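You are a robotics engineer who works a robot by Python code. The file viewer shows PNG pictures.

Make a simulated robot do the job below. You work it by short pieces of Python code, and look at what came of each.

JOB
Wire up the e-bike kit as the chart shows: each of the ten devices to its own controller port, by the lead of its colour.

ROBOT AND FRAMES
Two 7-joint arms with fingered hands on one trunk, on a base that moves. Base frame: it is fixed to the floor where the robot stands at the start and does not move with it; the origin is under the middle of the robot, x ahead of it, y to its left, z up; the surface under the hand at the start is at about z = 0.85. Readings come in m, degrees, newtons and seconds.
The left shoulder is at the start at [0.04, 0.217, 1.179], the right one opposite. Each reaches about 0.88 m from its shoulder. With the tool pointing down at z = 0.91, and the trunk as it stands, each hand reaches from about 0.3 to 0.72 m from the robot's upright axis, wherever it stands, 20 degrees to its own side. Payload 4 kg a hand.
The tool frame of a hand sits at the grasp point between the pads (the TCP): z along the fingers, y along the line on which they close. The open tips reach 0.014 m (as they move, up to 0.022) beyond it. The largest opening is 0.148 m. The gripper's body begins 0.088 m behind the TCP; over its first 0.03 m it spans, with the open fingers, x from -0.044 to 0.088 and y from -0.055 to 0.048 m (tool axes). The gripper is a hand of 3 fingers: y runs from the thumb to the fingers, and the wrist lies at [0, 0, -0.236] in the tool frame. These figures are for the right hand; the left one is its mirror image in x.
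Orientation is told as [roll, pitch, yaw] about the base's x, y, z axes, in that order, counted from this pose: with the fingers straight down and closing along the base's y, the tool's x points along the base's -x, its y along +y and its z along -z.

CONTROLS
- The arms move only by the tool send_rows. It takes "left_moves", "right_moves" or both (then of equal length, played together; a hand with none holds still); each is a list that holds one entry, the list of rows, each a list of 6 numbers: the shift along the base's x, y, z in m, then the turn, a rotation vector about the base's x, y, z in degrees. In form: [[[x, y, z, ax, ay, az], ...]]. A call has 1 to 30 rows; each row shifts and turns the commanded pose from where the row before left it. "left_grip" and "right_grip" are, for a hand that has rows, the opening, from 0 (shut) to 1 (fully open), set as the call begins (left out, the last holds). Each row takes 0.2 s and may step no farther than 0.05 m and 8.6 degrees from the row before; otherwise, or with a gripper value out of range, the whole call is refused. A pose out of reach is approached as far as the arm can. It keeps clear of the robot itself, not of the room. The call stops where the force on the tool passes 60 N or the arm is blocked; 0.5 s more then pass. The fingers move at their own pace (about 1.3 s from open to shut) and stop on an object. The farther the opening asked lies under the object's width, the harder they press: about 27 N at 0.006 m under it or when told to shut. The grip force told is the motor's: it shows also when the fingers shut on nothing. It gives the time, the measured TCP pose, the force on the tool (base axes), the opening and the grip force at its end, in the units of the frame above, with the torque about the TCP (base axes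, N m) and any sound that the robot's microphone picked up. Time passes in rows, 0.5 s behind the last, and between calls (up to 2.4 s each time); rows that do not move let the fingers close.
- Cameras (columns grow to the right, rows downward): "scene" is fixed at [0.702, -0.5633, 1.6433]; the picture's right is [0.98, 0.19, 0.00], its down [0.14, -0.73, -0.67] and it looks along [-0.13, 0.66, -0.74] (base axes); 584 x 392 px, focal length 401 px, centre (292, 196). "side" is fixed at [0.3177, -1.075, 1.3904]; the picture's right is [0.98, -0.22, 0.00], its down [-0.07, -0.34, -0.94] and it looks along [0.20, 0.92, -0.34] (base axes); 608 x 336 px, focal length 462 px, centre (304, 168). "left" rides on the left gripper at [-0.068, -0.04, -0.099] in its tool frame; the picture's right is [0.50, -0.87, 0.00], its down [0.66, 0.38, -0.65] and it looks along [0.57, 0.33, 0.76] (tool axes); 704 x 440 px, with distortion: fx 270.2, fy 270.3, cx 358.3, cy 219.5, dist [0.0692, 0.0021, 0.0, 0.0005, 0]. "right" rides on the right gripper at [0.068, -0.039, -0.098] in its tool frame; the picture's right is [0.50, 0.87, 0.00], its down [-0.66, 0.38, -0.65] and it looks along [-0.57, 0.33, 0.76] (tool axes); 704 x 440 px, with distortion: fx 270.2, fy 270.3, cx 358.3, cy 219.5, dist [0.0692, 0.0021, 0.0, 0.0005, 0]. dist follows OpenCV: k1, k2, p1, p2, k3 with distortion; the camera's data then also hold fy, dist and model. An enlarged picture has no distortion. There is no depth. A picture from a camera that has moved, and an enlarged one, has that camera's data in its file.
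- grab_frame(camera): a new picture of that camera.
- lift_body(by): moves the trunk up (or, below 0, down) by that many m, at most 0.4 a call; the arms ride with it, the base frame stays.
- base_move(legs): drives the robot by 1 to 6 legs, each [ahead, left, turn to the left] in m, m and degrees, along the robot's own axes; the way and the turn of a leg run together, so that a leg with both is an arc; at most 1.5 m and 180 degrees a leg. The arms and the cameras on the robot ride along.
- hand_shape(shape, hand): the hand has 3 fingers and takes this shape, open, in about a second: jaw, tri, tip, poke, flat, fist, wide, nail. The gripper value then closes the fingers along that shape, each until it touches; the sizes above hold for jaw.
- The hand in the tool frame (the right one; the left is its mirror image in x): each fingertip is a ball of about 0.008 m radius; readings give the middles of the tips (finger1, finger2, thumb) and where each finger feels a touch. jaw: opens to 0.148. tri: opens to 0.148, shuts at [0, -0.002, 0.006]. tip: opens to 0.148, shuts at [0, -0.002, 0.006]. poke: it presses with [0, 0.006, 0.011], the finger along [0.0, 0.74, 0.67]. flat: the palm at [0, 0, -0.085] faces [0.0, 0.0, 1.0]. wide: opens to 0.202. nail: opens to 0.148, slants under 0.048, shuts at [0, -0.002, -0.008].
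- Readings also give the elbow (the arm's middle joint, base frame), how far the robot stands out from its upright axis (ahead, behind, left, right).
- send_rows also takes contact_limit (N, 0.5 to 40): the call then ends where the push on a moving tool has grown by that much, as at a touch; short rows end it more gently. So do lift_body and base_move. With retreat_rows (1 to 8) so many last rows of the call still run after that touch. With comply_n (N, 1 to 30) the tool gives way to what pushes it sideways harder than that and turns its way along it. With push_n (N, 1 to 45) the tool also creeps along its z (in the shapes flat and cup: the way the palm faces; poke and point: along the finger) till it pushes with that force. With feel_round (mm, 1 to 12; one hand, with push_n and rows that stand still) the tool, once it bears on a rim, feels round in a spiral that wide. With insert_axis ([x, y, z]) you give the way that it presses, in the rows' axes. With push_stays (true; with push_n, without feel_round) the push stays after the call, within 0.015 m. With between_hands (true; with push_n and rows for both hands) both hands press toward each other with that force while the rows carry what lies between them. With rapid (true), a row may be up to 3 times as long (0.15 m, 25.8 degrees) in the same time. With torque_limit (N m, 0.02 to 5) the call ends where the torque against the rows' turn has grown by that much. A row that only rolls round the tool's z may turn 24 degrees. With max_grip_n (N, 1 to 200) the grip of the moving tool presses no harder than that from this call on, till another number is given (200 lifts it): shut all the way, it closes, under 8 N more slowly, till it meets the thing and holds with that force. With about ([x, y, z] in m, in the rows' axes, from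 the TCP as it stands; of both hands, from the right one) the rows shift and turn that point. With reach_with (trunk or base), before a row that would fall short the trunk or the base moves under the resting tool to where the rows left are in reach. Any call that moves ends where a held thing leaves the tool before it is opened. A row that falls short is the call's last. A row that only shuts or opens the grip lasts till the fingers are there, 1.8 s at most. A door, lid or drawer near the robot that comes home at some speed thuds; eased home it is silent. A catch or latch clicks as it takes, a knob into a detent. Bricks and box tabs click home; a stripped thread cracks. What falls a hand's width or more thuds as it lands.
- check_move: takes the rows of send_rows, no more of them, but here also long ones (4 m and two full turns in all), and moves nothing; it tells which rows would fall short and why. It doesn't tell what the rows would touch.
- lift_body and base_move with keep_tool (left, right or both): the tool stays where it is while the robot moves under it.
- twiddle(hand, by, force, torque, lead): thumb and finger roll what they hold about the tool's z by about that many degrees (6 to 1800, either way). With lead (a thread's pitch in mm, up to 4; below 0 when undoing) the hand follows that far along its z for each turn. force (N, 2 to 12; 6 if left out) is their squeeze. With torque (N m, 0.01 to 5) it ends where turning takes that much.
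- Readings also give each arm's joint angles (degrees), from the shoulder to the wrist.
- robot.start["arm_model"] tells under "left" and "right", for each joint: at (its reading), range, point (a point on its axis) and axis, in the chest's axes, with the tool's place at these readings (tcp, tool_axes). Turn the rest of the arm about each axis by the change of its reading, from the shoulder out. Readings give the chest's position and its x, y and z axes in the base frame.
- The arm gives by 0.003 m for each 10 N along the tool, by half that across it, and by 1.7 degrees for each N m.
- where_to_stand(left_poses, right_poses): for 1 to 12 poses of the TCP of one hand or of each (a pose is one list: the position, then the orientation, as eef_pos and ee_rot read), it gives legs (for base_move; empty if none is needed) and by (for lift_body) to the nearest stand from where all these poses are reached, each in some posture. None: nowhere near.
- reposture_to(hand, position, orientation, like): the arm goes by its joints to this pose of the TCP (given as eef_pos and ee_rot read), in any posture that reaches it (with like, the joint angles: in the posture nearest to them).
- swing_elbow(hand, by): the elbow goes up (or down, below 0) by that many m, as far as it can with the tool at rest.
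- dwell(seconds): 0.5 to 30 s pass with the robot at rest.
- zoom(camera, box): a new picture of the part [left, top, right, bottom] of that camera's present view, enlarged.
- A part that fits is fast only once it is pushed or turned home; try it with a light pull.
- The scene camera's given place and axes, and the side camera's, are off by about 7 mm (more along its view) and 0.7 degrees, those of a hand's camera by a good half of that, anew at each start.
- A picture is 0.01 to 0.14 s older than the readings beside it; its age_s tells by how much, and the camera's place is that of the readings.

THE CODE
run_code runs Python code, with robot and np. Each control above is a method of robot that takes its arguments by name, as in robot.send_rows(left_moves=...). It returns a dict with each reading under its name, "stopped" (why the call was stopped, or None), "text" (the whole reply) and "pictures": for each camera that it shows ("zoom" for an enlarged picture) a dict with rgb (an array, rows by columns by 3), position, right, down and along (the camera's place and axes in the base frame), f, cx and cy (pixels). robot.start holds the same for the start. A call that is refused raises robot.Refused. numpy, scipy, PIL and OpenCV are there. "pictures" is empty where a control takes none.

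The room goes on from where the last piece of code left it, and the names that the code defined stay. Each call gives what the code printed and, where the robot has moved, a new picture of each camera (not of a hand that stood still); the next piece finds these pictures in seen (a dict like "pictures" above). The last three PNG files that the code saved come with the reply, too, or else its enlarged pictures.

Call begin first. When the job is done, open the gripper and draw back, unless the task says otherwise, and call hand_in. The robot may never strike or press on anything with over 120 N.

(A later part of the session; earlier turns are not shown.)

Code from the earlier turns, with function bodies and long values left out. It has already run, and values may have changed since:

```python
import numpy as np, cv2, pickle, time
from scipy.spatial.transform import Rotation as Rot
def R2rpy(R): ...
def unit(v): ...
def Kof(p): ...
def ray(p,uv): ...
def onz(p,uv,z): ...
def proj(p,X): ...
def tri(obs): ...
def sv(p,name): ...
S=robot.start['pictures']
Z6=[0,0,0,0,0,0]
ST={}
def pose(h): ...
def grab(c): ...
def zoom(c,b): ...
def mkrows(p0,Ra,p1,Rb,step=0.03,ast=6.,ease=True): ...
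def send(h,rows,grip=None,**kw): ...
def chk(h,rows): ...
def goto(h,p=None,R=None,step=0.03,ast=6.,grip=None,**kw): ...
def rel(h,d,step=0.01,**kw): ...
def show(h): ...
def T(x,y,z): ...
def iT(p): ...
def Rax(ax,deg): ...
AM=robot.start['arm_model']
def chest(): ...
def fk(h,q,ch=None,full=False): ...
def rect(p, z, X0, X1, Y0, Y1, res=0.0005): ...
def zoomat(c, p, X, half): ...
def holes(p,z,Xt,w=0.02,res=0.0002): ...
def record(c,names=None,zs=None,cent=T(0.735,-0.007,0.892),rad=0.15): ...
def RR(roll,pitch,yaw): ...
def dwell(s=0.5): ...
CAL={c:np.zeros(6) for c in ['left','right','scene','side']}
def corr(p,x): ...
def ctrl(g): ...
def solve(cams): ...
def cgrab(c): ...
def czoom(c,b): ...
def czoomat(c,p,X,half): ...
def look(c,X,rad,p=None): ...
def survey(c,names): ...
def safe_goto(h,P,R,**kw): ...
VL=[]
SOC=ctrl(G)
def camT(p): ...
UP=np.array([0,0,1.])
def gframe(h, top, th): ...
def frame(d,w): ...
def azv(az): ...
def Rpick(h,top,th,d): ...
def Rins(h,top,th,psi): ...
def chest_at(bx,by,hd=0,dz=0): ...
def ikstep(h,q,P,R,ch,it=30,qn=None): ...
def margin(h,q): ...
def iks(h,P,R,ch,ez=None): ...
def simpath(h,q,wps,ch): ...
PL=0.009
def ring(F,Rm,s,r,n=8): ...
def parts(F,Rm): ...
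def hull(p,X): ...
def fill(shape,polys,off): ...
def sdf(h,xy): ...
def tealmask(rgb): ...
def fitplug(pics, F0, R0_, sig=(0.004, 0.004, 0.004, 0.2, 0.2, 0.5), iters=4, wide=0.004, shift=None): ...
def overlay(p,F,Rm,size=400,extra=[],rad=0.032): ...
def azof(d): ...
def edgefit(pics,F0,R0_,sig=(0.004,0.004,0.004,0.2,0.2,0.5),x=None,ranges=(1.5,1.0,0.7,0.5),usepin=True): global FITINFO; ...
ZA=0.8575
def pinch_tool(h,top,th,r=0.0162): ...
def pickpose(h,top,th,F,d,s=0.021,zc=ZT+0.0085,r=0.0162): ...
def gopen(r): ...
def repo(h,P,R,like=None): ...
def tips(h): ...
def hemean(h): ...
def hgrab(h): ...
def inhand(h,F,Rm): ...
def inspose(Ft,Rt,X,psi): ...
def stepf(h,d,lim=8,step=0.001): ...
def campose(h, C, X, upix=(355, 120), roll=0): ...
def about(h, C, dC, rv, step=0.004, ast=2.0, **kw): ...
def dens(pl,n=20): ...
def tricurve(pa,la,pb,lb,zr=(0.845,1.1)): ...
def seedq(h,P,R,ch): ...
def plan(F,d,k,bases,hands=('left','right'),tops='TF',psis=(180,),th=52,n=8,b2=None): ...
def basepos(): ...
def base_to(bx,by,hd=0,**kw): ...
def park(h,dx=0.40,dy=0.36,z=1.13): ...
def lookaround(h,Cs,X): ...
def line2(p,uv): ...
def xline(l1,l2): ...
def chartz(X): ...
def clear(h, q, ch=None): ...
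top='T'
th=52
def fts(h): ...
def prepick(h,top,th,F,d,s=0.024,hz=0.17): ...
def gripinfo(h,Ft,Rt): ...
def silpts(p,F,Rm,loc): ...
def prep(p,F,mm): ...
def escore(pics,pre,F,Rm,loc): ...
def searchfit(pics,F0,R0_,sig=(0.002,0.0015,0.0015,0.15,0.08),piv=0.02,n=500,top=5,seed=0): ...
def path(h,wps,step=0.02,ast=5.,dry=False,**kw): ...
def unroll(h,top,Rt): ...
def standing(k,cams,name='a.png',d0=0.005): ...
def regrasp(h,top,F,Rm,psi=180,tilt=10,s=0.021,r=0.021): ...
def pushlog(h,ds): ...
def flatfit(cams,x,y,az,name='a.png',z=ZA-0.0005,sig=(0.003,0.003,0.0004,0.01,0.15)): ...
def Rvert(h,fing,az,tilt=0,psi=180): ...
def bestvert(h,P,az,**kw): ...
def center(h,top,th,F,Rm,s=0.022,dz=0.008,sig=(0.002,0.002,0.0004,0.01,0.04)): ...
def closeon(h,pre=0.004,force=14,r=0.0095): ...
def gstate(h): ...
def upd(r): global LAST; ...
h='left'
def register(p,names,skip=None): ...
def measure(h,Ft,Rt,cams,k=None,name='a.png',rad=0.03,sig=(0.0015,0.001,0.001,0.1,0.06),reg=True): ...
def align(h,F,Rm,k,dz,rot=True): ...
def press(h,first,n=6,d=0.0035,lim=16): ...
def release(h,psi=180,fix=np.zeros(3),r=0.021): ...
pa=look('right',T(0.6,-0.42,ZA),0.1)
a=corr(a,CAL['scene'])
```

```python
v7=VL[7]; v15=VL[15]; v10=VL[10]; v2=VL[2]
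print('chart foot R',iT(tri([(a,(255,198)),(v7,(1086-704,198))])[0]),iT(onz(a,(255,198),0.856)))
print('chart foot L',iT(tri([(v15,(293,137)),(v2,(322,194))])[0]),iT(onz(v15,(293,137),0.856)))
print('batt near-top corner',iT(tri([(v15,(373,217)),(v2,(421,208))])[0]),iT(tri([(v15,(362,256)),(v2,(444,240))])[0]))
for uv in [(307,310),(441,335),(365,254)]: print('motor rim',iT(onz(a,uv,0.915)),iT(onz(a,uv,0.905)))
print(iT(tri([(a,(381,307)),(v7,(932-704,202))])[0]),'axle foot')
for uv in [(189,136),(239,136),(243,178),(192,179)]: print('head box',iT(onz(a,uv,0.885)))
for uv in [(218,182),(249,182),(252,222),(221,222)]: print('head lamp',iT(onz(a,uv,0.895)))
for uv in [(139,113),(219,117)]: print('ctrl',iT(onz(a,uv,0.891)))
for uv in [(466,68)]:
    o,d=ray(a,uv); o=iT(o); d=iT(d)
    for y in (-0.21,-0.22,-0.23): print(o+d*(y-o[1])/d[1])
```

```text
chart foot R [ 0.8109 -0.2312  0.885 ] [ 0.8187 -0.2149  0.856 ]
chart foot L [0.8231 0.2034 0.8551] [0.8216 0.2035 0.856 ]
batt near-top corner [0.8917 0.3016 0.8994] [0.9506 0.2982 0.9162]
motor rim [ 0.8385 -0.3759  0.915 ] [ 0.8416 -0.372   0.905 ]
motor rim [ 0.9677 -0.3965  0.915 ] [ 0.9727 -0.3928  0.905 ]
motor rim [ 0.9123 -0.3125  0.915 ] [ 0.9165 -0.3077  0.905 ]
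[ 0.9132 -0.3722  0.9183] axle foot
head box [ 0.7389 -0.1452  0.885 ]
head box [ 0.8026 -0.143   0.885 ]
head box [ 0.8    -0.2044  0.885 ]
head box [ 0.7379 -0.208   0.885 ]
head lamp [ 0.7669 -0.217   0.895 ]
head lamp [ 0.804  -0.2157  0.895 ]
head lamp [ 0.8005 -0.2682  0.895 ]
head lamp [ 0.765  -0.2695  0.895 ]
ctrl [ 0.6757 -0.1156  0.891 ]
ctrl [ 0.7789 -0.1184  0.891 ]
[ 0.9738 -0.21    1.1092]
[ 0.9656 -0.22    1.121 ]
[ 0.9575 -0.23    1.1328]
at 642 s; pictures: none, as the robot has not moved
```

```python
src='''
BOX={'ctrl':(0.674,0.78,-0.121,0.111,0.891),'ped':(0.632,0.70,-0.272,-0.205,0.872),'headlamp':(0.752,0.805,-0.272,-0.208,0.896),'rearbrake':(0.638,0.695,-0.56,-0.417,0.885),
'taillamp':(0.748,0.80,-0.485,-0.417,0.893),'throttle':(0.642,0.69,0.196,0.325,0.886),'display':(0.745,0.80,0.196,0.265,0.876),'frontbrake':(0.638,0.695,0.406,0.55,0.885),'horn':(0.74,0.805,0.406,0.47,0.882),'battery':(0.875,0.955,0.297,0.55,0.92)}
for k in ['THR','DISP','HORN','FRONT','BATT','PED','HEAD','MOTOR','TAIL','REAR']:
    x,y,z=iT(SOC[k]); BOX[k]=(x-0.045,x+0.02,y-0.032,y+0.032,z)
SEATED=['E']
def chartz(X): return 0.856+(X-0.821)*1.75
def envd(p,skip=()):
    # p: table frame; distance to nearest fixed thing (not the table top)
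    c=[]
    for k,(x0,x1,y0,y1,z1) in BOX.items():
        if k in skip: continue
        d=np.array([max(x0-p[0],p[0]-x1),max(y0-p[1],p[1]-y1),p[2]-z1]); c.append((np.linalg.norm(np.maximum(d,0))+min(d.max(),0),k))
    for k,x,y,r,z in [('motor',0.908,-0.374,0.066,0.916),('axle',0.908,-0.374,0.008,0.944)]+[('plug'+k,*iT(SOC[k])[:2],0.006,SOC[k][2]+0.036) for k in SEATED if 'plug'+k not in skip]:
        d=np.array([np.hypot(p[0]-x,p[1]-y)-r,p[2]-z]); c.append((np.linalg.norm(np.maximum(d,0))+min(d.max(),0),k))
    e=np.array([0.496,0.868]); v=np.array([p[0]-0.821,p[2]-0.856]); t=v@e; n=-v[0]*e[1]+v[1]*e[0]
    d=np.array([max(-t,t-0.3),max(-0.2155-p[1],p[1]-0.204),max(n,-n-0.008)]); c.append((np.linalg.norm(np.maximum(d,0)),'chart'))
    c+=[(0.64-p[1],'wall'),(1.0-p[0],'back')]
    return min(c)
def handsph(h,r):
    out=[]
    for n,a in [('T',-90),('f1',30),('f2',150)]:
        u=np.array([np.cos(np.radians(a)),np.sin(np.radians(a)),0]); z=np.array([0,0,1.])
        P=[r*u+0.005*z,(0.75*r+0.022)*u-0.011*z,(0.35*r+0.045)*u-0.043*z,0.04*u-0.082*z]
        out+=[(P[0],0.009,n+'tip'),(P[1],0.010,n+'k1'),((P[1]+P[2])/2,0.010,n+'l2'),(P[2],0.012,n+'k2'),((P[2]+P[3])/2,0.012,n+'l1'),(P[3],0.013,n+'base')]
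    t,_=hemean(h); out+=[(np.array([0,0,-0.125]),0.042,'palm'),(np.array([0,0,-0.19]),0.04,'cuff'),(t*1.12,0.024,'cam')]
    return out
def handclear(h,P,R,r=0.022,skip=(),n=1):
    c=[]
    for v,rad,nm in handsph(h,r):
        d,k=envd(iT(P+R@v),skip); c.append((round(float(d-rad),4),nm,k))
    c.sort(); return c[0] if n==1 else c[:n]
def nomins(h,top,k,psi,th=50,dz=0.0):
    Gm,u=gframe(h,top,th); R=Rins(h,top,th,psi); M=SOC[k]+(0.0215+dz)*UP+0.003*azv(psi)
    return M-R@(np.array([0,0,0.0045])-u*0.003),R
def plan(F,d,k,bases,hands=('left','right'),tops='TF',psis=(180,),th=52,n=6,b2=None):
    out=[]
    for h in hands:
        for top in tops:
            Pp,Rp=pickpose(h,top,th,F,d,s=0.022); hc=handclear(h,Pp,Rp)
            for b in bases:
                ch=chest_at(*b); sh=ch[0]+ch[1]@np.array(AM[h]['point'][1])
                if np.linalg.norm(Pp-0.236*Rp[:,2]-sh)>0.635: continue
                q=seedq(h,Pp,Rp,ch)
                if q is None: continue
                c0=clear(h,q,ch)
                for psi in psis:
                    X,Ri=nomins(h,top,k,psi,th); ch2=ch if b2 is None else chest_at(*b2); dd=ch2[0]-ch[0]
                    if np.linalg.norm(X-dd-0.236*Ri[:,2]-sh)>0.635: continue
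                    o,w,mm,ez=simpath(h,q,[(Pp+0.08*UP,Rp),(X+0.08*UP+0.06*azv(psi)-dd,Ri),(X-dd,Ri)],ch)
                    if w>0.002: continue
                    c1=min(clear(h,x,ch2) for x in o[1:]); hc2=handclear(h,X,Ri,r=0.014,skip=(k,'ctrl') if len(k)==1 else (k,))
                    sc=min(mm,margin(h,q),25)+min(0,min(c0[0],c1[0])-0.04)*600+min(0,min(q[5],o[-1][5])-40)*0.5+min(0,hc[0]-0.004)*2000+min(0,hc2[0]-0.004)*2000
                    out.append((sc,h,top,b,psi,q.round(0),o[-1],mm,c0,c1,hc,hc2))
    out.sort(key=lambda t:-t[0])
    for o in out[:n]: print(round(o[0]),*o[1:])
    return out
'''
open('/workdir/lib/h11.py','w').write(src); exec(src)
Fp,Rmp=flatfit(['right','side'],0.588,-0.4285,-104)
print(handclear('left',*pickpose('left','T',52,Fp,Rmp[:,0],s=0.022),n=3))
for psi in (180,195,210,225): print(psi,handclear('right',*nomins('right','F','MOTOR',psi),r=0.018,skip=('MOTOR',),n=3))
for az in (-70,-45):
    print(az); o=plan(T(0.58,-0.43,ZA),azv(az),'MOTOR',[(0.13,by,0) for by in (-0.3,-0.2,-0.1,0)],psis=(195,210),n=4)
```

```text
flat [ 0.5885 -0.429   0.857 ] -105.2 143 [135, 62]
[(-0.024, 'f2l2', 'REAR'), (-0.0214, 'f2k2', 'REAR'), (-0.0142, 'f2k1', 'REAR')]
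180 [(0.0022, 'Tk1', 'motor'), (0.0048, 'f2k2', 'chart'), (0.0082, 'Ttip', 'motor')]
195 [(0.0025, 'Tk1', 'motor'), (0.0092, 'f2k2', 'chart'), (0.0096, 'Ttip', 'motor')]
210 [(0.0041, 'Tk1', 'motor'), (0.0076, 'f1l2', 'motor'), (0.008, 'f1k1', 'motor')]
225 [(-0.0111, 'f1k2', 'motor'), (-0.0077, 'f1l2', 'motor'), (-0.0027, 'f1k1', 'motor')]
-70
4 right T (0.13, -0.1, 0) 210 [  98.   22. -137.  118. -158.  123.  129.] [  75.   21.  -69.   43. -120.   62.  150.] 10 (0.069, 'table') (0.037, 'table') (0.018, 'f2k2', 'REAR') (0.0042, 'f2k1', 'motor')
0 right T (0.13, -0.2, 0) 210 [  97.    7. -133.  110. -148.  125.  131.] [  74.   10.  -64.   41. -133.   65.  159.] 1 (0.069, 'table') (0.039, 'table') (0.018, 'f2k2', 'REAR') (0.0042, 'f2k1', 'motor')
-12 right F (0.13, -0.2, 0) 195 [  97.    7. -134.  110. -146.  123.   13.] [  80.   11.  -84.   48. -133.   60.   72.] 15 (0.045, 'table') (0.003, 'table') (0.018, 'Tk2', 'REAR') (0.0023, 'Tk1', 'motor')
-14 right F (0.13, -0.2, 0) 210 [  97.    7. -134.  110. -146.  123.   13.] [  78.   11.  -78.   41. -120.   58.   43.] 15 (0.045, 'table') (-0.005, 'table') (0.018, 'Tk2', 'REAR') (0.0042, 'Tk1', 'motor')
-45
0 right T (0.13, -0.2, 0) 210 [ 101.    6. -143.  129. -163.  118.  136.] [  74.   10.  -64.   41. -133.   65.  159.] 1 (0.069, 'table') (0.039, 'table') (0.0425, 'Ttip', 'REAR') (0.0042, 'f2k1', 'motor')
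-24 right F (0.13, -0.2, 0) 210 [ 101.    6. -143.  129. -163.  117.   17.] [  79.   12.  -80.   41. -117.   57.   44.] 6 (0.069, 'table') (-0.002, 'table') (0.0425, 'Ttip', 'REAR') (0.0042, 'Tk1', 'motor')
-30 right F (0.13, -0.2, 0) 195 [ 101.    6. -143.  129. -163.  117.   17.] [  80.   11.  -86.   48. -131.   59.   73.] 6 (0.069, 'table') (-0.006, 'table') (0.0425, 'Ttip', 'REAR') (0.0023, 'Tk1', 'motor')
at 642 s; pictures: a.png
```

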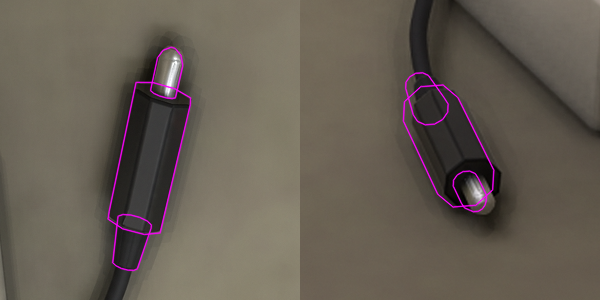

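```python
pd=cgrab('side'); ps=cgrab('scene'); b=basepos(); print(b,iT(chest()[0]))
for uv in [(222,212),(228,280),(232,330)]:
    o,d=ray(pd,uv); o=iT(o); d=iT(d)
    print([(y,(o+d*(b[1]+y-o[1])/d[1]).round(3)) for y in (0.1,0.16,-0.13)])
for uv in [(160,245),(186,316),(143,203)]:
    print(uv,[iT(onz(ps,uv,z)).round(3) for z in (1.04,0.85)])
def clear(h,q,ch=None):
    P,R,pts,ax=fk(h,q,ch,True); el=iT(pts[3]); wr=iT(P-0.236*R[:,2]); sh=iT(pts[1])
    S_=[(sh+(el-sh)*k,0.075) for k in (0,0.5)]+[(el,0.09)]+[(el+(wr-el)*k,0.065) for k in (0.33,0.66,1)]
    best=(9,'')
    for p,r in S_:
        d,k=envd(p); c=[(d-r,k)]
        if p[0]>0.37-r: c.append((p[2]-r-0.865,'table'))
        if p[1]<-0.7+r: c.append((p[2]-r-0.95,'bench'))
        for k in SEATED: c.append((np.linalg.norm(p-iT(SOC[k])-[0,0,0.06])-r-0.02,'cable'+k))
        best=min(best,min(c))
    return round(float(best[0]),3),best[1]
o=plan(T(0.58,-0.43,ZA),azv(-70),'MOTOR',[(0.11,by,hd) for by in (-0.35,-0.28,-0.2) for hd in (-10,-18)]+[(0.13,-0.2,0),(0.13,-0.15,0)],psis=(195,205),n=8)
```

```text
[ 0.0762 -0.276  -0.5   ] [ 0.0819 -0.277   1.1858]
[(0.1, array([ 0.319, -0.176,  0.939])), (0.16, array([ 0.33 , -0.116,  0.91 ])), (-0.13, array([ 0.276, -0.406,  1.05 ]))]
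[(0.1, array([ 0.322, -0.176,  0.761])), (0.16, array([ 0.333, -0.116,  0.72 ])), (-0.13, array([ 0.278, -0.406,  0.916]))]
[(0.1, array([ 0.323, -0.176,  0.615])), (0.16, array([ 0.335, -0.116,  0.565])), (-0.13, array([ 0.279, -0.406,  0.806]))]
(160, 245) [array([ 0.352, -0.259,  1.04 ]), array([ 0.271, -0.132,  0.85 ])]
(186, 316) [array([ 0.427, -0.391,  1.04 ]), array([ 0.37 , -0.306,  0.85 ])]
(143, 203) [array([ 0.293, -0.162,  1.04 ]), array([ 0.193, -0.004,  0.85 ])]
15 left T (0.11, -0.35, -10) 205 [  56.   43.  -80.  121. -148.   48.   11.] [  90.    6. -120.   38. -124.   70. -120.] 17 (0.07, 'table') (0.127, 'motor') (0.018, 'f2k2', 'REAR') (0.0034, 'f2k1', 'motor')
12 left T (0.11, -0.35, -10) 195 [  56.   43.  -80.  121. -148.   48.   11.] [  92.   12. -119.   48. -125.   64. -121.] 17 (0.07, 'table') (0.13, 'chart') (0.018, 'f2k2', 'REAR') (0.0023, 'f2k1', 'motor')
12 right F (0.13, -0.2, 0) 205 [  97.    7. -134.  110. -146.  123.   13.] [  78.   12.  -79.   44. -125.   59.   54.] 15 (0.085, 'table') (0.124, 'motor') (0.018, 'Tk2', 'REAR') (0.0034, 'Tk1', 'motor')
10 right F (0.13, -0.15, 0) 205 [  98.   14. -136.  115. -151.  123.   12.] [  78.   17.  -79.   47. -122.   58.   49.] 12 (0.085, 'table') (0.128, 'motor') (0.018, 'Tk2', 'REAR') (0.0034, 'Tk1', 'motor')
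10 right F (0.13, -0.2, 0) 195 [  97.    7. -134.  110. -146.  123.   13.] [  80.   11.  -84.   48. -133.   60.   72.] 15 (0.085, 'table') (0.132, 'chart') (0.018, 'Tk2', 'REAR') (0.0023, 'Tk1', 'motor')
8 right F (0.13, -0.15, 0) 195 [  98.   14. -136.  115. -151.  123.   12.] [  79.   17.  -83.   51. -132.   60.   68.] 12 (0.085, 'table') (0.13, 'chart') (0.018, 'Tk2', 'REAR') (0.0023, 'Tk1', 'motor')
7 left T (0.11, -0.35, -18) 205 [  54.   53.  -80.  127. -156.   47.   21.] [  94.   20. -122.   55. -130.   73. -109.] 11 (0.085, 'table') (0.129, 'motor') (0.018, 'f2k2', 'REAR') (0.0034, 'f2k1', 'motor')
5 left T (0.11, -0.35, -18) 195 [  54.   53.  -80.  127. -156.   47.   21.] [  94.   26. -120.   63. -132.   67. -113.] 11 (0.085, 'table') (0.128, 'chart') (0.018, 'f2k2', 'REAR') (0.0023, 'f2k1', 'motor')
at 642 s; pictures: none, as the robot has not moved
```

```python
a1=czoom('scene',[0,160,240,392]); a2=czoom('side',[0,150,260,290])
ims=[]
for z in (0.98,1.02):
    ims.append(np.hstack([rect(p,z,-0.05,0.42,-0.55,0.0,0.001) for p in (a1,a2)]))
sv(np.vstack(ims),'a.png')
```

```text
at 642 s; pictures: a.png
```

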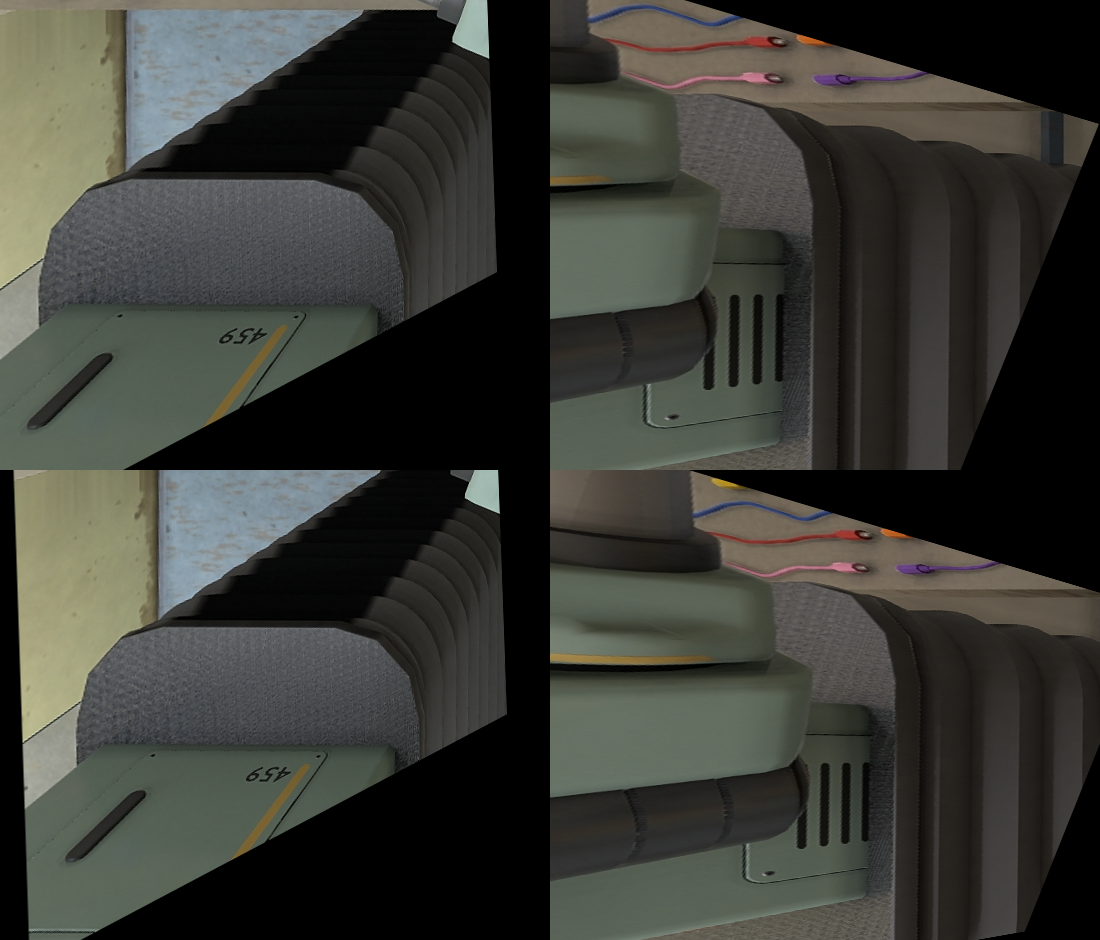

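```python
src=open('/workdir/lib/h6.py').read()
src=src.replace("usepin=True):","usepin=True,piv=0.014):").replace("C0=F0-0.014*R0_[:,0]","C0=F0-piv*R0_[:,0]").replace("+0.014*Rm[:,0],Rm","+piv*Rm[:,0],Rm")
src+='''
def searchfit(pics,F0,R0_,sig=(0.002,0.0015,0.0015,0.15,0.08),piv=0.021,n=360,top=4,seed=0):
    rng=np.random.default_rng(seed); loc=parts(np.zeros(3),np.eye(3)); sig=np.array(sig); C0=F0-piv*R0_[:,0]
    def ps(x):
        Rm=R0_@Rot.from_rotvec([0,x[3],x[4]]).as_matrix(); return C0+R0_@x[:3]+piv*Rm[:,0],Rm
    pre=[prep(p,F0,0.7) for p in pics]; fine=[prep(p,F0,0.2) for p in pics]
    f=lambda x:escore(pics,pre,*ps(x),loc)-1.0*((x/sig)**2).sum()
    X=rng.normal(size=(n,5))*sig; X[0]=0; v=np.array([f(x) for x in X])
    for sc in (0.35,0.2):
        b=np.argsort(-v)[:12]; Y=np.repeat(X[b],n//30,0)+rng.normal(size=(12*(n//30),5))*sig*sc
        X=np.vstack([X[b],Y]); v=np.r_[v[b],[f(y) for y in Y]]
    cand=[np.zeros(5)]
    for i in np.argsort(-v):
        if all(np.abs((X[i]-c)/sig).max()>0.4 for c in cand): cand.append(X[i])
        if len(cand)>top: break
    best=None
    for x in cand:
        F,Rm,y=edgefit(pics,F0,R0_,sig=np.r_[sig,0.3],x=np.r_[x,0],ranges=(1.2,0.8,0.5,0.5),piv=piv); y=y[:5]
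        s=escore(pics,fine,F,Rm,loc)-1.0*((y/sig)**2).sum()
        if best is None or s>best[0]: best=(s,F,Rm,y,FITINFO)
    return best[1],best[2],best[3],best[0],best[4][0]
def measure(h,top,Ft,Rt,cams,k=None,name='a.png',rad=0.03,sig=(0.0012,0.0005,0.0012,0.1,0.025)):
    p,Pc,Rc=hgrab(h); X=None if k is None else SOC[k]
    l=gframe(h,top,52)[0][:,1]; d=Rt[:,0]; C=Ft-0.021*d; C=C-l*(C@l); d=unit(d-l*(d@l)*0.7); Rt=frame(d,np.cross(d,l)); Ft=C+0.021*d
    Fe=Pc+Rc@Ft; Re=Rc@Rt
    pics=[look(c,Fe-0.005*Re[:,0],0.07,p if c==h else None) for c in cams]; rg=''
    if k:
        nb=sorted(SOC,key=lambda n:np.linalg.norm(SOC[n]-X))[:4]; nb=[n for n in nb if n not in SEATED]; pics=[register(q,nb,(Fe,Re)) for q in pics]
        rg=[None if q['reg'] is None else (iT(q['reg'])*1000).round(1).tolist() for q in pics]
        if h in cams and pics[cams.index(h)]['reg'] is not None: Pc=Pc+pics[cams.index(h)]['reg']; Fe=Pc+Rc@Ft
    F,Rm,x,sc,n=searchfit(pics,Fe,Re,sig=sig)
    Ft=Rc.T@(F-Pc); Rt=unroll(h,top,Rc.T@Rm); tp=(np.array(ST[h+'_fingertips'])-Ft)@Rt*1000; sd=tp[np.argsort(-np.abs(tp[:,1]))[:2]].mean(0)
    print(ST['time_s'],'d',iT(Rm[:,0]).round(3),'x',(x*[1e3,1e3,1e3,57.3,57.3]).round(1),'score',round(sc),n,'| theta',round(np.degrees(np.arcsin(Rt[2,0]))),'pinch',sd.round(1),'| tip-hole',None if X is None else (1000*iT(F+PL*Rm[:,0]-X)).round(1),rg)
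    sv(np.hstack([overlay(p,F,Rm,330,extra=[] if X is None else [X],rad=rad) for p in pics]),name)
    return F,Rm,Ft,Rt
def shift(hh,F,Rm,x2,y2,az2,lift=0.002,via=None,go=True):
    Cc=F-0.014*Rm[:,0]; az0=azof(Rm[:,0]); da=(az2-az0+180)%360-180 if abs(az2-az0)>200 else az2-az0; C2=T(x2,y2,Cc[2])-0.014*azv(az2); c=[]
    for sd in (90,-90):
        for fing in 'TFG':
            az=az0+sd; Rv=Rvert(hh,fing,az); Pv=Cc+0.0085*UP-0.004*azv(az); R2=Rax(UP,da)@Rv; P2=C2+Rax(UP,da)@(Pv-Cc)
            q=seedq(hh,Pv,Rv,chest())
            if q is None: continue
            o,w,mm,_=simpath(hh,q,[((Pv+P2)/2,Rax(UP,da/2)@Rv),(P2,R2)],chest())
            if w>0.002: continue
            hc=min(handclear(hh,Pv,Rv,0.023),handclear(hh,P2,R2,0.023))
            c.append((min(hc[0],0.012)*2000+min(mm,margin(hh,q),25)-abs(q[6]-ST[hh+'_joint angles'][6])*0.02,fing,sd,hc,Pv,Rv,q))
    b=max(c,key=lambda t:t[0]); print(b[1:4],b[6].round(0),clear(hh,b[6])); Pv,Rv,q=b[4:]
    if not go: return
    assert b[3][0]>-0.001
    P0=pose(hh)[0]
    if P0[2]<1.02: goto(hh,np.r_[P0[:2],1.03])
    send(hh,[Z6],grip=gopen(0.023))
    q2,e=ikstep(hh,q,Pv+0.17*UP,Rv,chest()); repo(hh,Pv+0.17*UP,Rv,q2)
    assert path(hh,[(Pv+0.025*UP,Rv)],step=0.025)
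    r=goto(hh,Pv+0.012*UP,Rv,step=0.004,contact_limit=2.5)
    r=rel(hh,[0,0,-0.018],step=0.002,contact_limit=2.5); print(pose(hh)[0],r.get(hh+'_touch'))
    if pose(hh)[0][2]>Pv[2]+0.0025: print('stopped high'); return False
    r=send(hh,[Z6]*5,grip=gopen(0.011),max_grip_n=8); print(ST[hh+'_gripper_force'],fts(hh),r.get(hh+'_touch'))
    rel(hh,[0,0,lift],step=0.006); Cn=Cc+lift*UP; pts=[T(*v,Cn[2]) for v in (via or [])]+[C2+lift*UP]
    L=np.cumsum([0]+[np.linalg.norm(b-a) for a,b in zip([Cn]+pts,pts)])
    for i,Cx in enumerate(pts):
        r=about(hh,Cn,Cx-Cn,np.radians(da*(L[i+1]-L[i])/L[-1])*UP,step=0.01,ast=6); Cn=Cx
        if r['stopped']: break
    print(r.get(hh+'_touch'))
    if lift>0.003: rel(hh,[0,0,-lift],step=0.004,contact_limit=2.5)
    send(hh,[Z6]*3,grip=gopen(0.023)); rel(hh,[0,0,0.06],step=0.012); dwell(); return True
'''
open('/workdir/lib/h12.py','w').write(src); exec(src)
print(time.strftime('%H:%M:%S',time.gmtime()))
if shift('right',Fp,Rmp,0.587,-0.445,-70):
    Fp,Rmp=flatfit(['right','side'],0.587,-0.445,-70,sig=(0.005,0.005,0.0004,0.01,0.25))
```

```text
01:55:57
('T', 90, (-0.0024, 'Tk1', 'REAR')) [  82.   30.  -93.   94. -129.  101.   49.] (0.097, 'bench')
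Traceback (most recent call last):
  File "code78", line 72, in <module>
    if shift('right',Fp,Rmp,0.587,-0.445,-70):
       ~~~~~^^^^^^^^^^^^^^^^^^^^^^^^^^^^^^^^^
AssertionError
at 642 s; pictures: none, as the robot has not moved
```

```python
src=open('/workdir/lib/h12.py').read().replace("go=True):","go=True,ro=0.021):").replace("0.023","ro").replace("b[3][0]>-0.001","b[3][0]>-0.0015")
open('/workdir/lib/h12.py','w').write(src); exec(src)
if shift('right',Fp,Rmp,0.587,-0.445,-70):
    Fp,Rmp=flatfit(['right','side'],0.587,-0.445,-70,sig=(0.005,0.005,0.0004,0.01,0.25))
    o=plan(Fp,Rmp[:,0],'MOTOR',[(0.105,by,hd) for by in (-0.35,-0.3) for hd in (-10,-15,-20)],psis=(195,205),hands=['left'],tops='T',n=5)
```

```text
('T', 90, (-0.0024, 'Tk1', 'REAR')) [  82.   30.  -93.   94. -129.  101.   49.] (0.097, 'bench')
Traceback (most recent call last):
  File "code79", line 3, in <module>
    if shift('right',Fp,Rmp,0.587,-0.445,-70):
       ~~~~~^^^^^^^^^^^^^^^^^^^^^^^^^^^^^^^^^
AssertionError
at 642 s; pictures: none, as the robot has not moved
```

```python
src=open('/workdir/lib/h12.py').read()
src=src.replace("for sd in (90,-90):","for sd,off in ((90,0),(-90,0),(82,0.002),(98,0.002),(-82,0.002),(-98,0.002)):\n        if len(c) and abs(sd)!=90 and max(t[3][0] for t in c)>0.003: break").replace("-0.004*azv(az);","-0.004*azv(az)+off*Rm[:,0];")
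open('/workdir/lib/h12.py','w').write(src); exec(src)
if shift('right',Fp,Rmp,0.587,-0.445,-70):
    Fp,Rmp=flatfit(['right','side'],0.587,-0.445,-70,sig=(0.005,0.005,0.0004,0.01,0.25))
    o=plan(Fp,Rmp[:,0],'MOTOR',[(0.105,by,hd) for by in (-0.35,-0.3) for hd in (-10,-15,-20)],psis=(195,205),hands=['left'],tops='T',n=5)
```

```text
('T', 82, (0.0014, 'Tl2', 'rearbrake')) [  81.   30.  -92.   94. -130.  101.   56.] (0.094, 'bench')
sim [  86.   30.  -95.   95. -125.  100.   57.] 0.0 39 (0.121, 'bench')
STOPPED: stopped in row 9 (right hand): the force on the tool changed by as much as was asked; the commanded pose now lies on the row's line, as far along as the tool got
[ 0.6456 -0.3181  0.8639] [None, [-0.017, 0.011, 0.0148], None]
5.9 [[0.0144, 0.0086, 0.0054], [-0.0102, 0.0076, 0.0051], [0.0007, -0.0157, 0.006]] [[0.0111, 0.0031, 0.0073], [-0.01, 0.0011, 0.0072], [0.0003, -0.0104, 0.0076]]
[[0.0111, 0.0023, 0.007], [-0.0094, 0.0009, 0.0069], [0.0006, -0.0097, 0.0075]]
flat [ 0.5806 -0.4492  0.8578] -89.9 150 [118, 85]
-5 left T (0.105, -0.35, -10) 205 [  59.   39.  -76.  105. -106.   48.  -39.] [  88.    5. -116.   34. -126.   71. -123.] 27 (0.074, 'table') (0.124, 'motor') (-0.0104, 'f2k2', 'REAR') (0.0034, 'f2k1', 'motor')
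-5 left T (0.105, -0.35, -15) 205 [  57.   46.  -76.  109. -108.   45.  -35.] [  91.   15. -118.   47. -130.   73. -115.] 27 (0.078, 'PED') (0.126, 'motor') (-0.0104, 'f2k2', 'REAR') (0.0034, 'f2k1', 'motor')
-5 left T (0.105, -0.35, -20) 205 [  55.   52.  -75.  113. -110.   41.  -30.] [  93.   24. -118.   57. -135.   76. -111.] 25 (0.078, 'PED') (0.13, 'motor') (-0.0104, 'f2k2', 'REAR') (0.0034, 'f2k1', 'motor')
-5 left T (0.105, -0.3, -15) 205 [  59.   38.  -77.  106. -114.   45.  -28.] [  89.    6. -118.   35. -126.   73. -119.] 25 (0.074, 'table') (0.127, 'motor') (-0.0104, 'f2k2', 'REAR') (0.0034, 'f2k1', 'motor')
-5 left T (0.105, -0.3, -20) 205 [  57.   45.  -76.  110. -116.   43.  -23.] [  92.   16. -120.   48. -130.   76. -112.] 25 (0.078, 'PED') (0.128, 'motor') (-0.0104, 'f2k2', 'REAR') (0.0034, 'f2k1', 'motor')
at 659 s; pictures: scene, right, side, a.png
```

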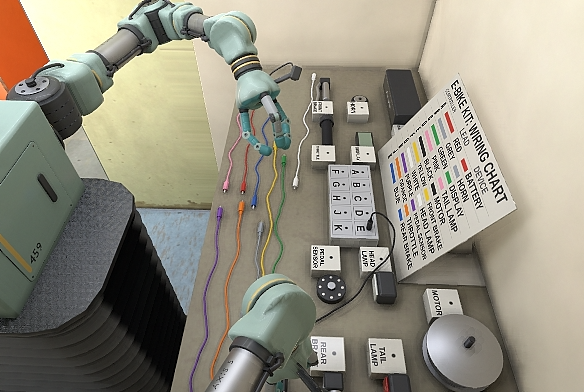

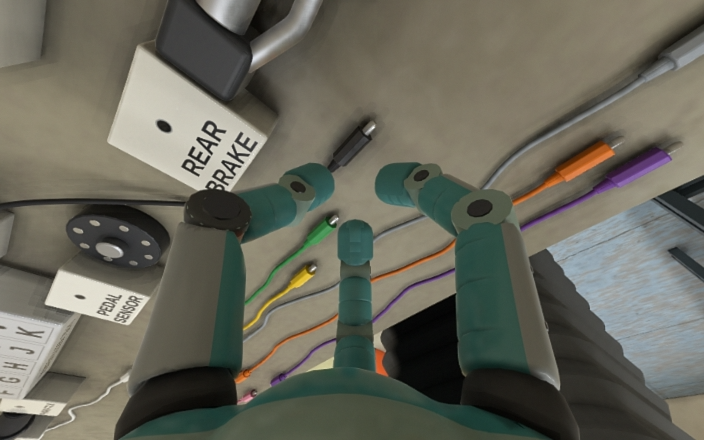

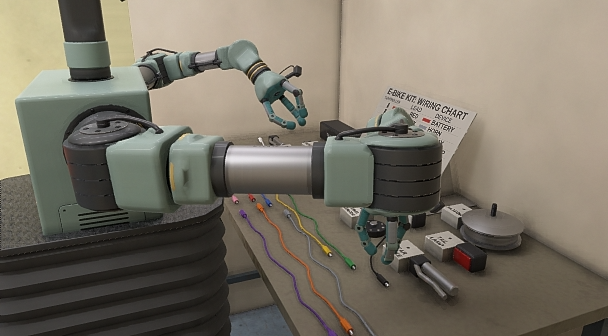

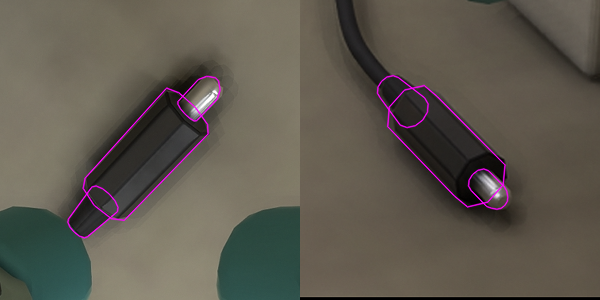

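```python
if shift('right',Fp,Rmp,0.578,-0.442,-58):
    Fp,Rmp=flatfit(['right','side'],0.574,-0.444,-75,sig=(0.005,0.005,0.0004,0.01,0.25))
    o=plan(Fp,Rmp[:,0],'MOTOR',[(0.105,by,hd) for by in (-0.35,-0.3) for hd in (-10,-15,-20)],psis=(195,205),hands=['left'],tops='T',n=5)
```

```text
('G', -90, (0.0122, 'Tl2', 'REAR')) [  79.   33.  -89.   96. -133.  105.  -30.] (0.084, 'bench')
sim [  84.   33.  -92.   97. -128.  103.  -29.] 0.0 36 (0.114, 'bench')
STOPPED: stopped in row 9 (right hand): the force on the tool changed by as much as was asked; the commanded pose now lies on the row's line, as far along as the tool got
[ 0.6471 -0.3369  0.865 ] [None, [-0.0158, 0.0138, 0.0153], [0.005, -0.0228, 0.0149]]
8.4 [[0.0111, 0.005, 0.0032], [-0.0148, 0.0086, 0.0055], [0.0004, -0.0148, 0.0044]] [[0.0053, 0.0078, 0.004], [-0.009, 0.0062, 0.0061], [-0.0027, -0.0106, 0.0061]]
[[0.0049, 0.0081, 0.0057], [-0.0085, 0.0052, 0.0074], [-0.0035, -0.011, 0.0064]]
flat [ 0.5697 -0.4496  0.857 ] -88.4 187 [130, 94]
20 left T (0.105, -0.35, -10) 205 [  58.   40.  -77.  108. -111.   46.  -32.] [  89.    5. -117.   34. -126.   71. -123.] 27 (0.074, 'table') (0.131, 'motor') (0.0023, 'f2k2', 'REAR') (0.0034, 'f2k1', 'motor')
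20 left T (0.105, -0.35, -15) 205 [  57.   46.  -77.  112. -113.   43.  -27.] [  91.   15. -118.   47. -130.   73. -115.] 26 (0.081, 'table') (0.126, 'motor') (0.0023, 'f2k2', 'REAR') (0.0034, 'f2k1', 'motor')
20 left T (0.105, -0.3, -15) 205 [  59.   39.  -78.  109. -120.   45.  -21.] [  89.    6. -119.   35. -126.   73. -119.] 25 (0.073, 'table') (0.125, 'motor') (0.0023, 'f2k2', 'REAR') (0.0034, 'f2k1', 'motor')
19 left T (0.105, -0.3, -20) 205 [  57.   45.  -77.  113. -123.   43.  -15.] [  92.   16. -120.   48. -130.   75. -112.] 24 (0.079, 'table') (0.128, 'motor') (0.0023, 'f2k2', 'REAR') (0.0034, 'f2k1', 'motor')
18 left T (0.105, -0.35, -10) 195 [  58.   40.  -77.  108. -111.   46.  -32.] [  90.   11. -115.   45. -127.   65. -124.] 29 (0.074, 'table') (0.133, 'chart') (0.0023, 'f2k2', 'REAR') (0.0023, 'f2k1', 'motor')
at 675 s; pictures: scene, right, side, a.png
```

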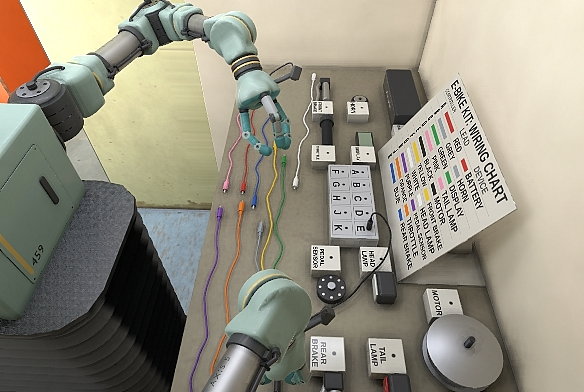

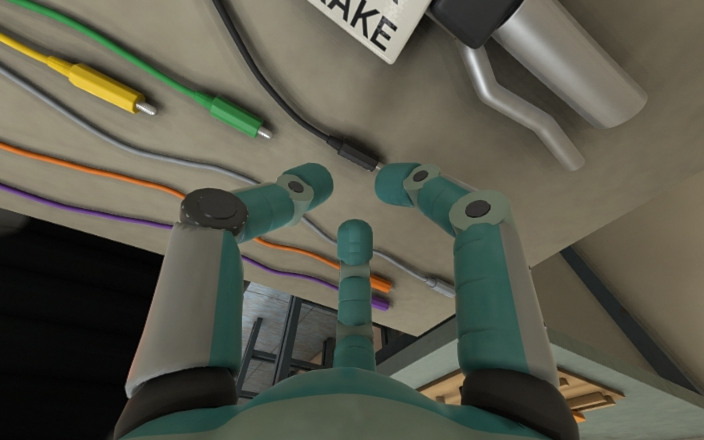

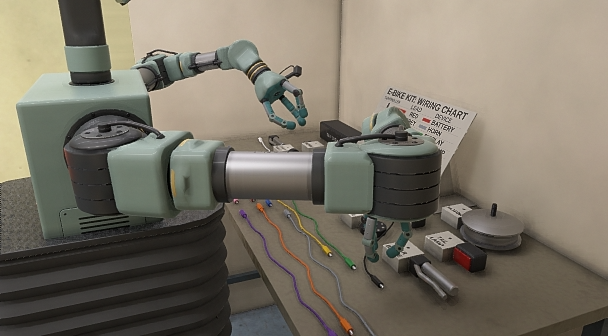

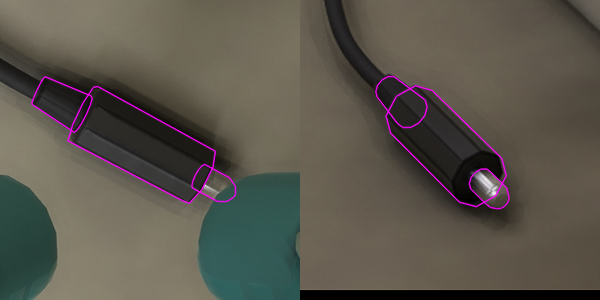

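```python
park('right',dx=0.36,dy=0.36)
base_to(0.10,-0.32,-15); print(ST['stands out'],iT(chest()[0]))
h='left'; top='T'; th=52; dp=Rmp[:,0]
PO,RO=campose('right',T(0.54,-0.72,1.07),Fp,(355,170)); path('right',[(PO+0.03*UP,RO),(PO,RO)],step=0.04,ast=8)
prepick(h,top,th,Fp,dp,s=0.022)
Fp,Rmp,pz=center(h,top,th,Fp,Rmp)
X,Ri=nomins(h,top,'MOTOR',195,50); P0,R0_=pose(h)
print(path(h,[(P0+0.1*UP,R0_),(X+0.10*UP+0.1*azv(195),Ri),(X,Ri)],dry=True))
sv(np.hstack([overlay(p,Fp,Rmp,400,extra=tips(h),rad=0.04) for p in [pz,look('right',Fp,0.06)]]),'a.png')
```

```text
right p [0.5293, -0.5615, 1.1302] rpy [0.0, 0.2, 68.7] F [-1.2, -0.7, 0.1] gap 0.0261 gf 0.2 q [120.3, 68.8, -89.0, 117.3, -122.3, 143.0, 26.9] elb [0.3814, -0.7756, 1.2582]
base [  0.0954  -0.3258 -15.2   ]
[0.525, 0.276, 0.633, 0.614] [ 0.0985 -0.326   1.1786]
sim [  88.   41.  -80.   92. -106.  102.   41.] 0.0 29 (0.135, 'bench')
q [  58.   42.  -77.  110. -115.   44.  -26.] (0.077, 'table') (0.168, 'table')
left p [0.6307, -0.3304, 0.9018] rpy [-52.0, -0.2, 10.5] F [1.0, 0.2, 0.5] gap 0.0293 gf 0.0 q [64.9, 44.1, -76.9, 114.8, -114.4, 47.9, -21.1] elb [0.4865, 0.111, 1.043]
plug [ 0.5685 -0.4496  0.857 ] -89.0 pinch [-0.0203  0.0005  0.0103] yaw -0.9 [108]
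plug [ 0.5687 -0.4487  0.8569] -88.9 pinch [-0.0202 -0.0009  0.0088] yaw -0.8 [105]
plug [ 0.568  -0.449   0.8569] -89.0 pinch [-0.0224  0.0007  0.009 ] yaw -0.8 [115]
sim [  94.   17. -118.   53. -131.   68. -118.] 0.0002 26 (0.13, 'table')
True
at 695 s; pictures: scene, right, left, side, a.png
```

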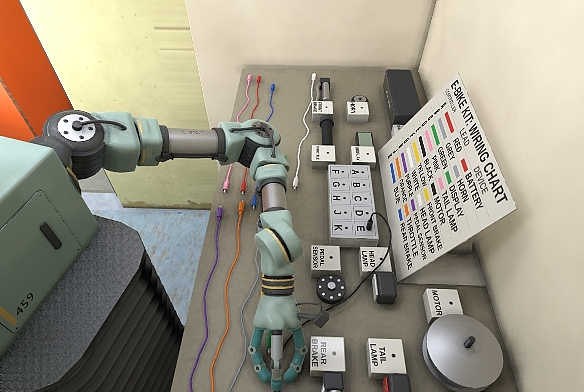

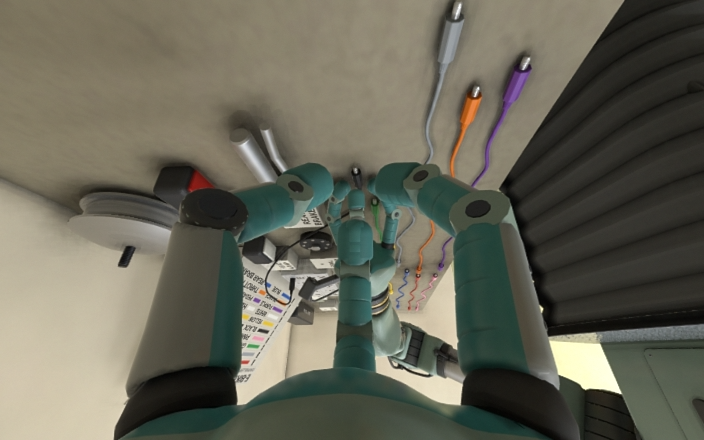

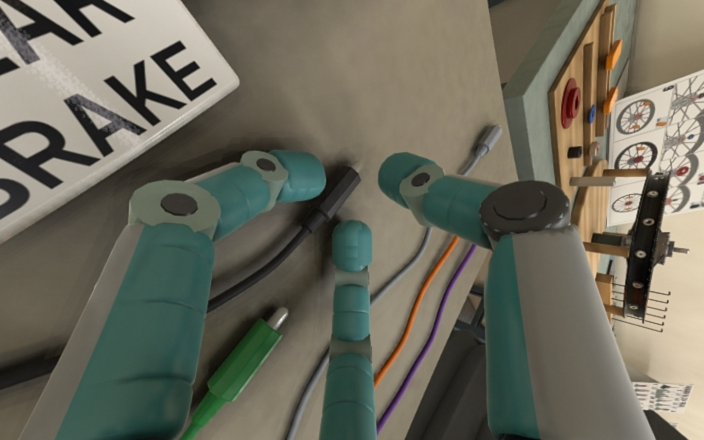

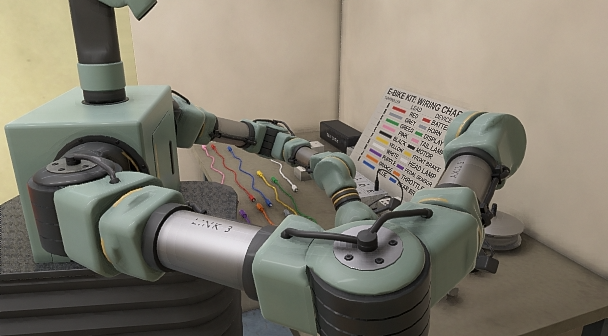

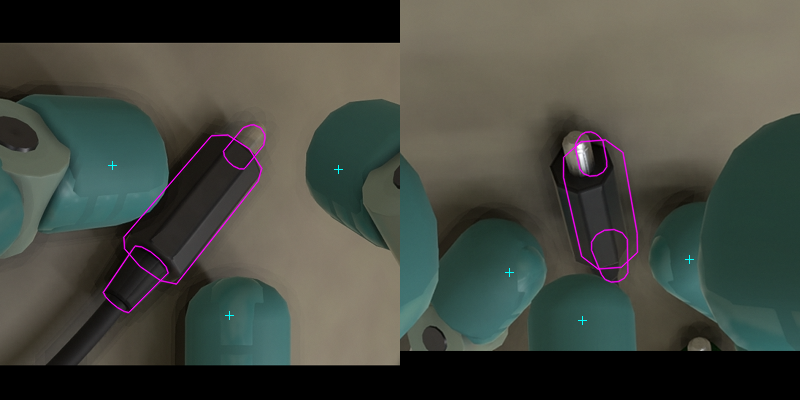

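```python
def pinchup(h,top,F,Rm):
    closeon(h)
    p,Pc,Rc=hgrab(h); Ft=Rc.T@(F+0.001*Rm[:,0]-Pc); Rt=unroll(h,top,Rc.T@Rm)
    r=rel(h,[0,0,0.02],step=0.007); gstate(h)
    assert r.get(h+'_touch') is not None
    return measure(h,top,Ft,Rt,[h],name='b.png',sig=(0.0015,0.0004,0.0012,0.06,0.02))
F4,Rm4,Ft,Rt=pinchup(h,top,Fp,Rmp)
k='MOTOR'; psi=195
P1,R1=inspose(Ft,Rt,SOC[k]+0.03*UP,psi); P0,R0_=pose(h)
ok=path(h,[(P0+T(0.01,0.02,0.08),R0_),(P1+0.09*UP+0.12*azv(psi),R1),(P1+0.03*UP,R1),(P1,R1)],step=0.025,ast=7); gstate(h)
F4,Rm4,Ft,Rt=measure(h,top,Ft,Rt,[h,'scene'],k)
```

```text
STOPPED: stopped in row 6 (left hand): the force on the tool changed by as much as was asked; the commanded pose now lies on the row's line, as far along as the tool got
touch1 0.8707 [[-0.0219, 0.0184, 0.012], None, None]
STOPPED: stopped in row 5 (left hand): the force on the tool changed by as much as was asked; the commanded pose now lies on the row's line, as far along as the tool got
touch2 0.869 [0.0, -0.7, 1.5]
shut 0.8647 [-0.11, 0.57, 3.59] 14.1 [[-0.0111, 0.0022, 0.0035], [0.0107, 0.0031, 0.004], [0.0, -0.0077, 0.0024]] [[-0.0057, 0.0021, 0.0053], [0.0062, 0.0025, 0.0045], [0.0004, -0.0043, 0.0056]]
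702.1 gf 14.1 gap 0.0108 [[-0.0111, 0.0022, 0.0035], [0.0107, 0.0031, 0.004], [-0.0002, -0.0077, 0.003]] [[-0.0059, 0.0034, 0.0044], [0.0061, 0.0045, 0.0052], [-0.0009, -0.002, 0.0062]]
702.1 d [ 0.023 -0.999  0.025] x [-0.4  0.  -0.6 -1.3 -0.2] score 37 [45] | theta 51 pinch [-22.    0.1   3.1] | tip-hole None 
sim [  96.   17. -117.   53. -129.   69. -121.] 0.0002 27 (0.128, 'table')
711.0 gf 15.0 gap 0.0107 [[-0.0105, 0.0028, 0.0042], [0.0106, 0.0035, 0.0044], [-0.0002, -0.0077, 0.003]] [[-0.0064, 0.0048, 0.0048], [0.0066, 0.0047, 0.0046], [-0.0001, -0.0022, 0.004]]
711.0 d [ 0.001 -0.015 -1.   ] x [ 0.2  0.  -1.3 -0.3  0.5] score 46 [53, 25] | theta 50 pinch [-22.1  -0.1   3.7] | tip-hole [ 3.1 -0.1 21.1] [[-0.9, 0.1, -0.7], [-0.2, 0.2, 0.0]]
at 711 s; pictures: scene, left, side, b.png, a.png
```

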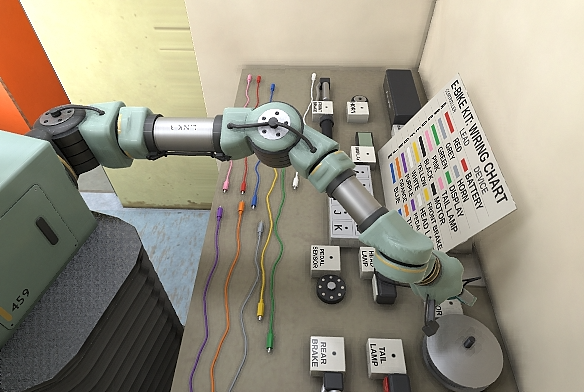

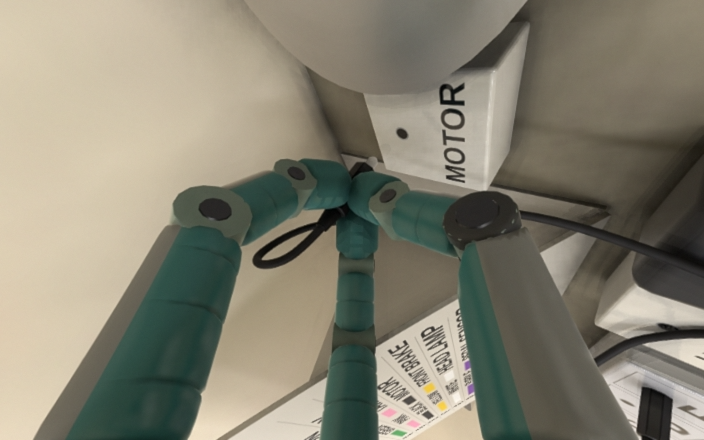

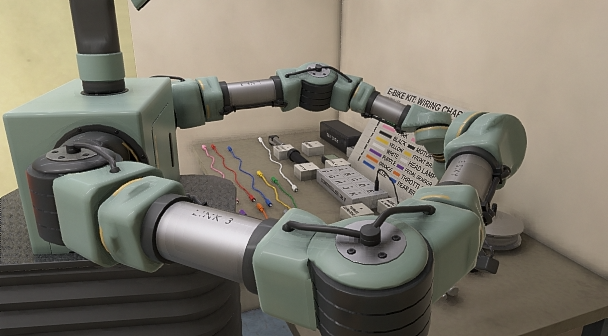

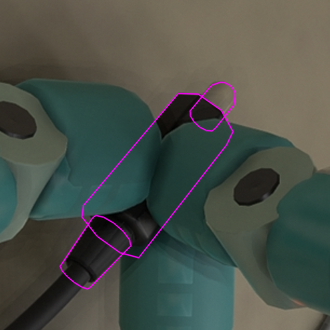

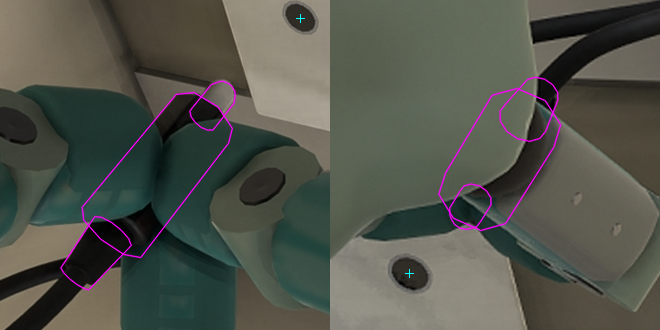

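```python
align(h,F4,Rm4,k,0.007)
F4,Rm4,Ft,Rt=measure(h,top,Ft,Rt,[h],k,name='b.png')
align(h,F4,Rm4,k,0.004,rot=False)
F4,Rm4,Ft,Rt=measure(h,top,Ft,Rt,[h],k)
sv(overlay(look('scene',F4,0.05),F4,Rm4,400,extra=[SOC[k]]),'c.png'); print(ST[h+'_force'],handclear(h,*pose(h),r=0.012,skip=(k,),n=2))
```

```text
712.2 d [ 0.     0.009 -1.   ] x [-0.  -0.1 -0.   0.2 -0.1] score 31 [35] | theta 50 pinch [-22.1   0.    3.7] | tip-hole [-0.6 -1.   8.8] [[0.3, -0.9, -0.6]]
712.9 d [ 0.01   0.015 -1.   ] x [ 0.1 -0.1 -0.   0.7 -0.2] score 34 [46] | theta 51 pinch [-22.2   0.    3.7] | tip-hole [0.4 1.6 3.8] [[0.8, -0.6, 0.2]]
[0.8, -0.9, 0.3] [(0.0103, 'f1k2', 'chart'), (0.0139, 'f2k1', 'motor')]
at 713 s; pictures: scene, left, side, b.png, a.png, c.png
```

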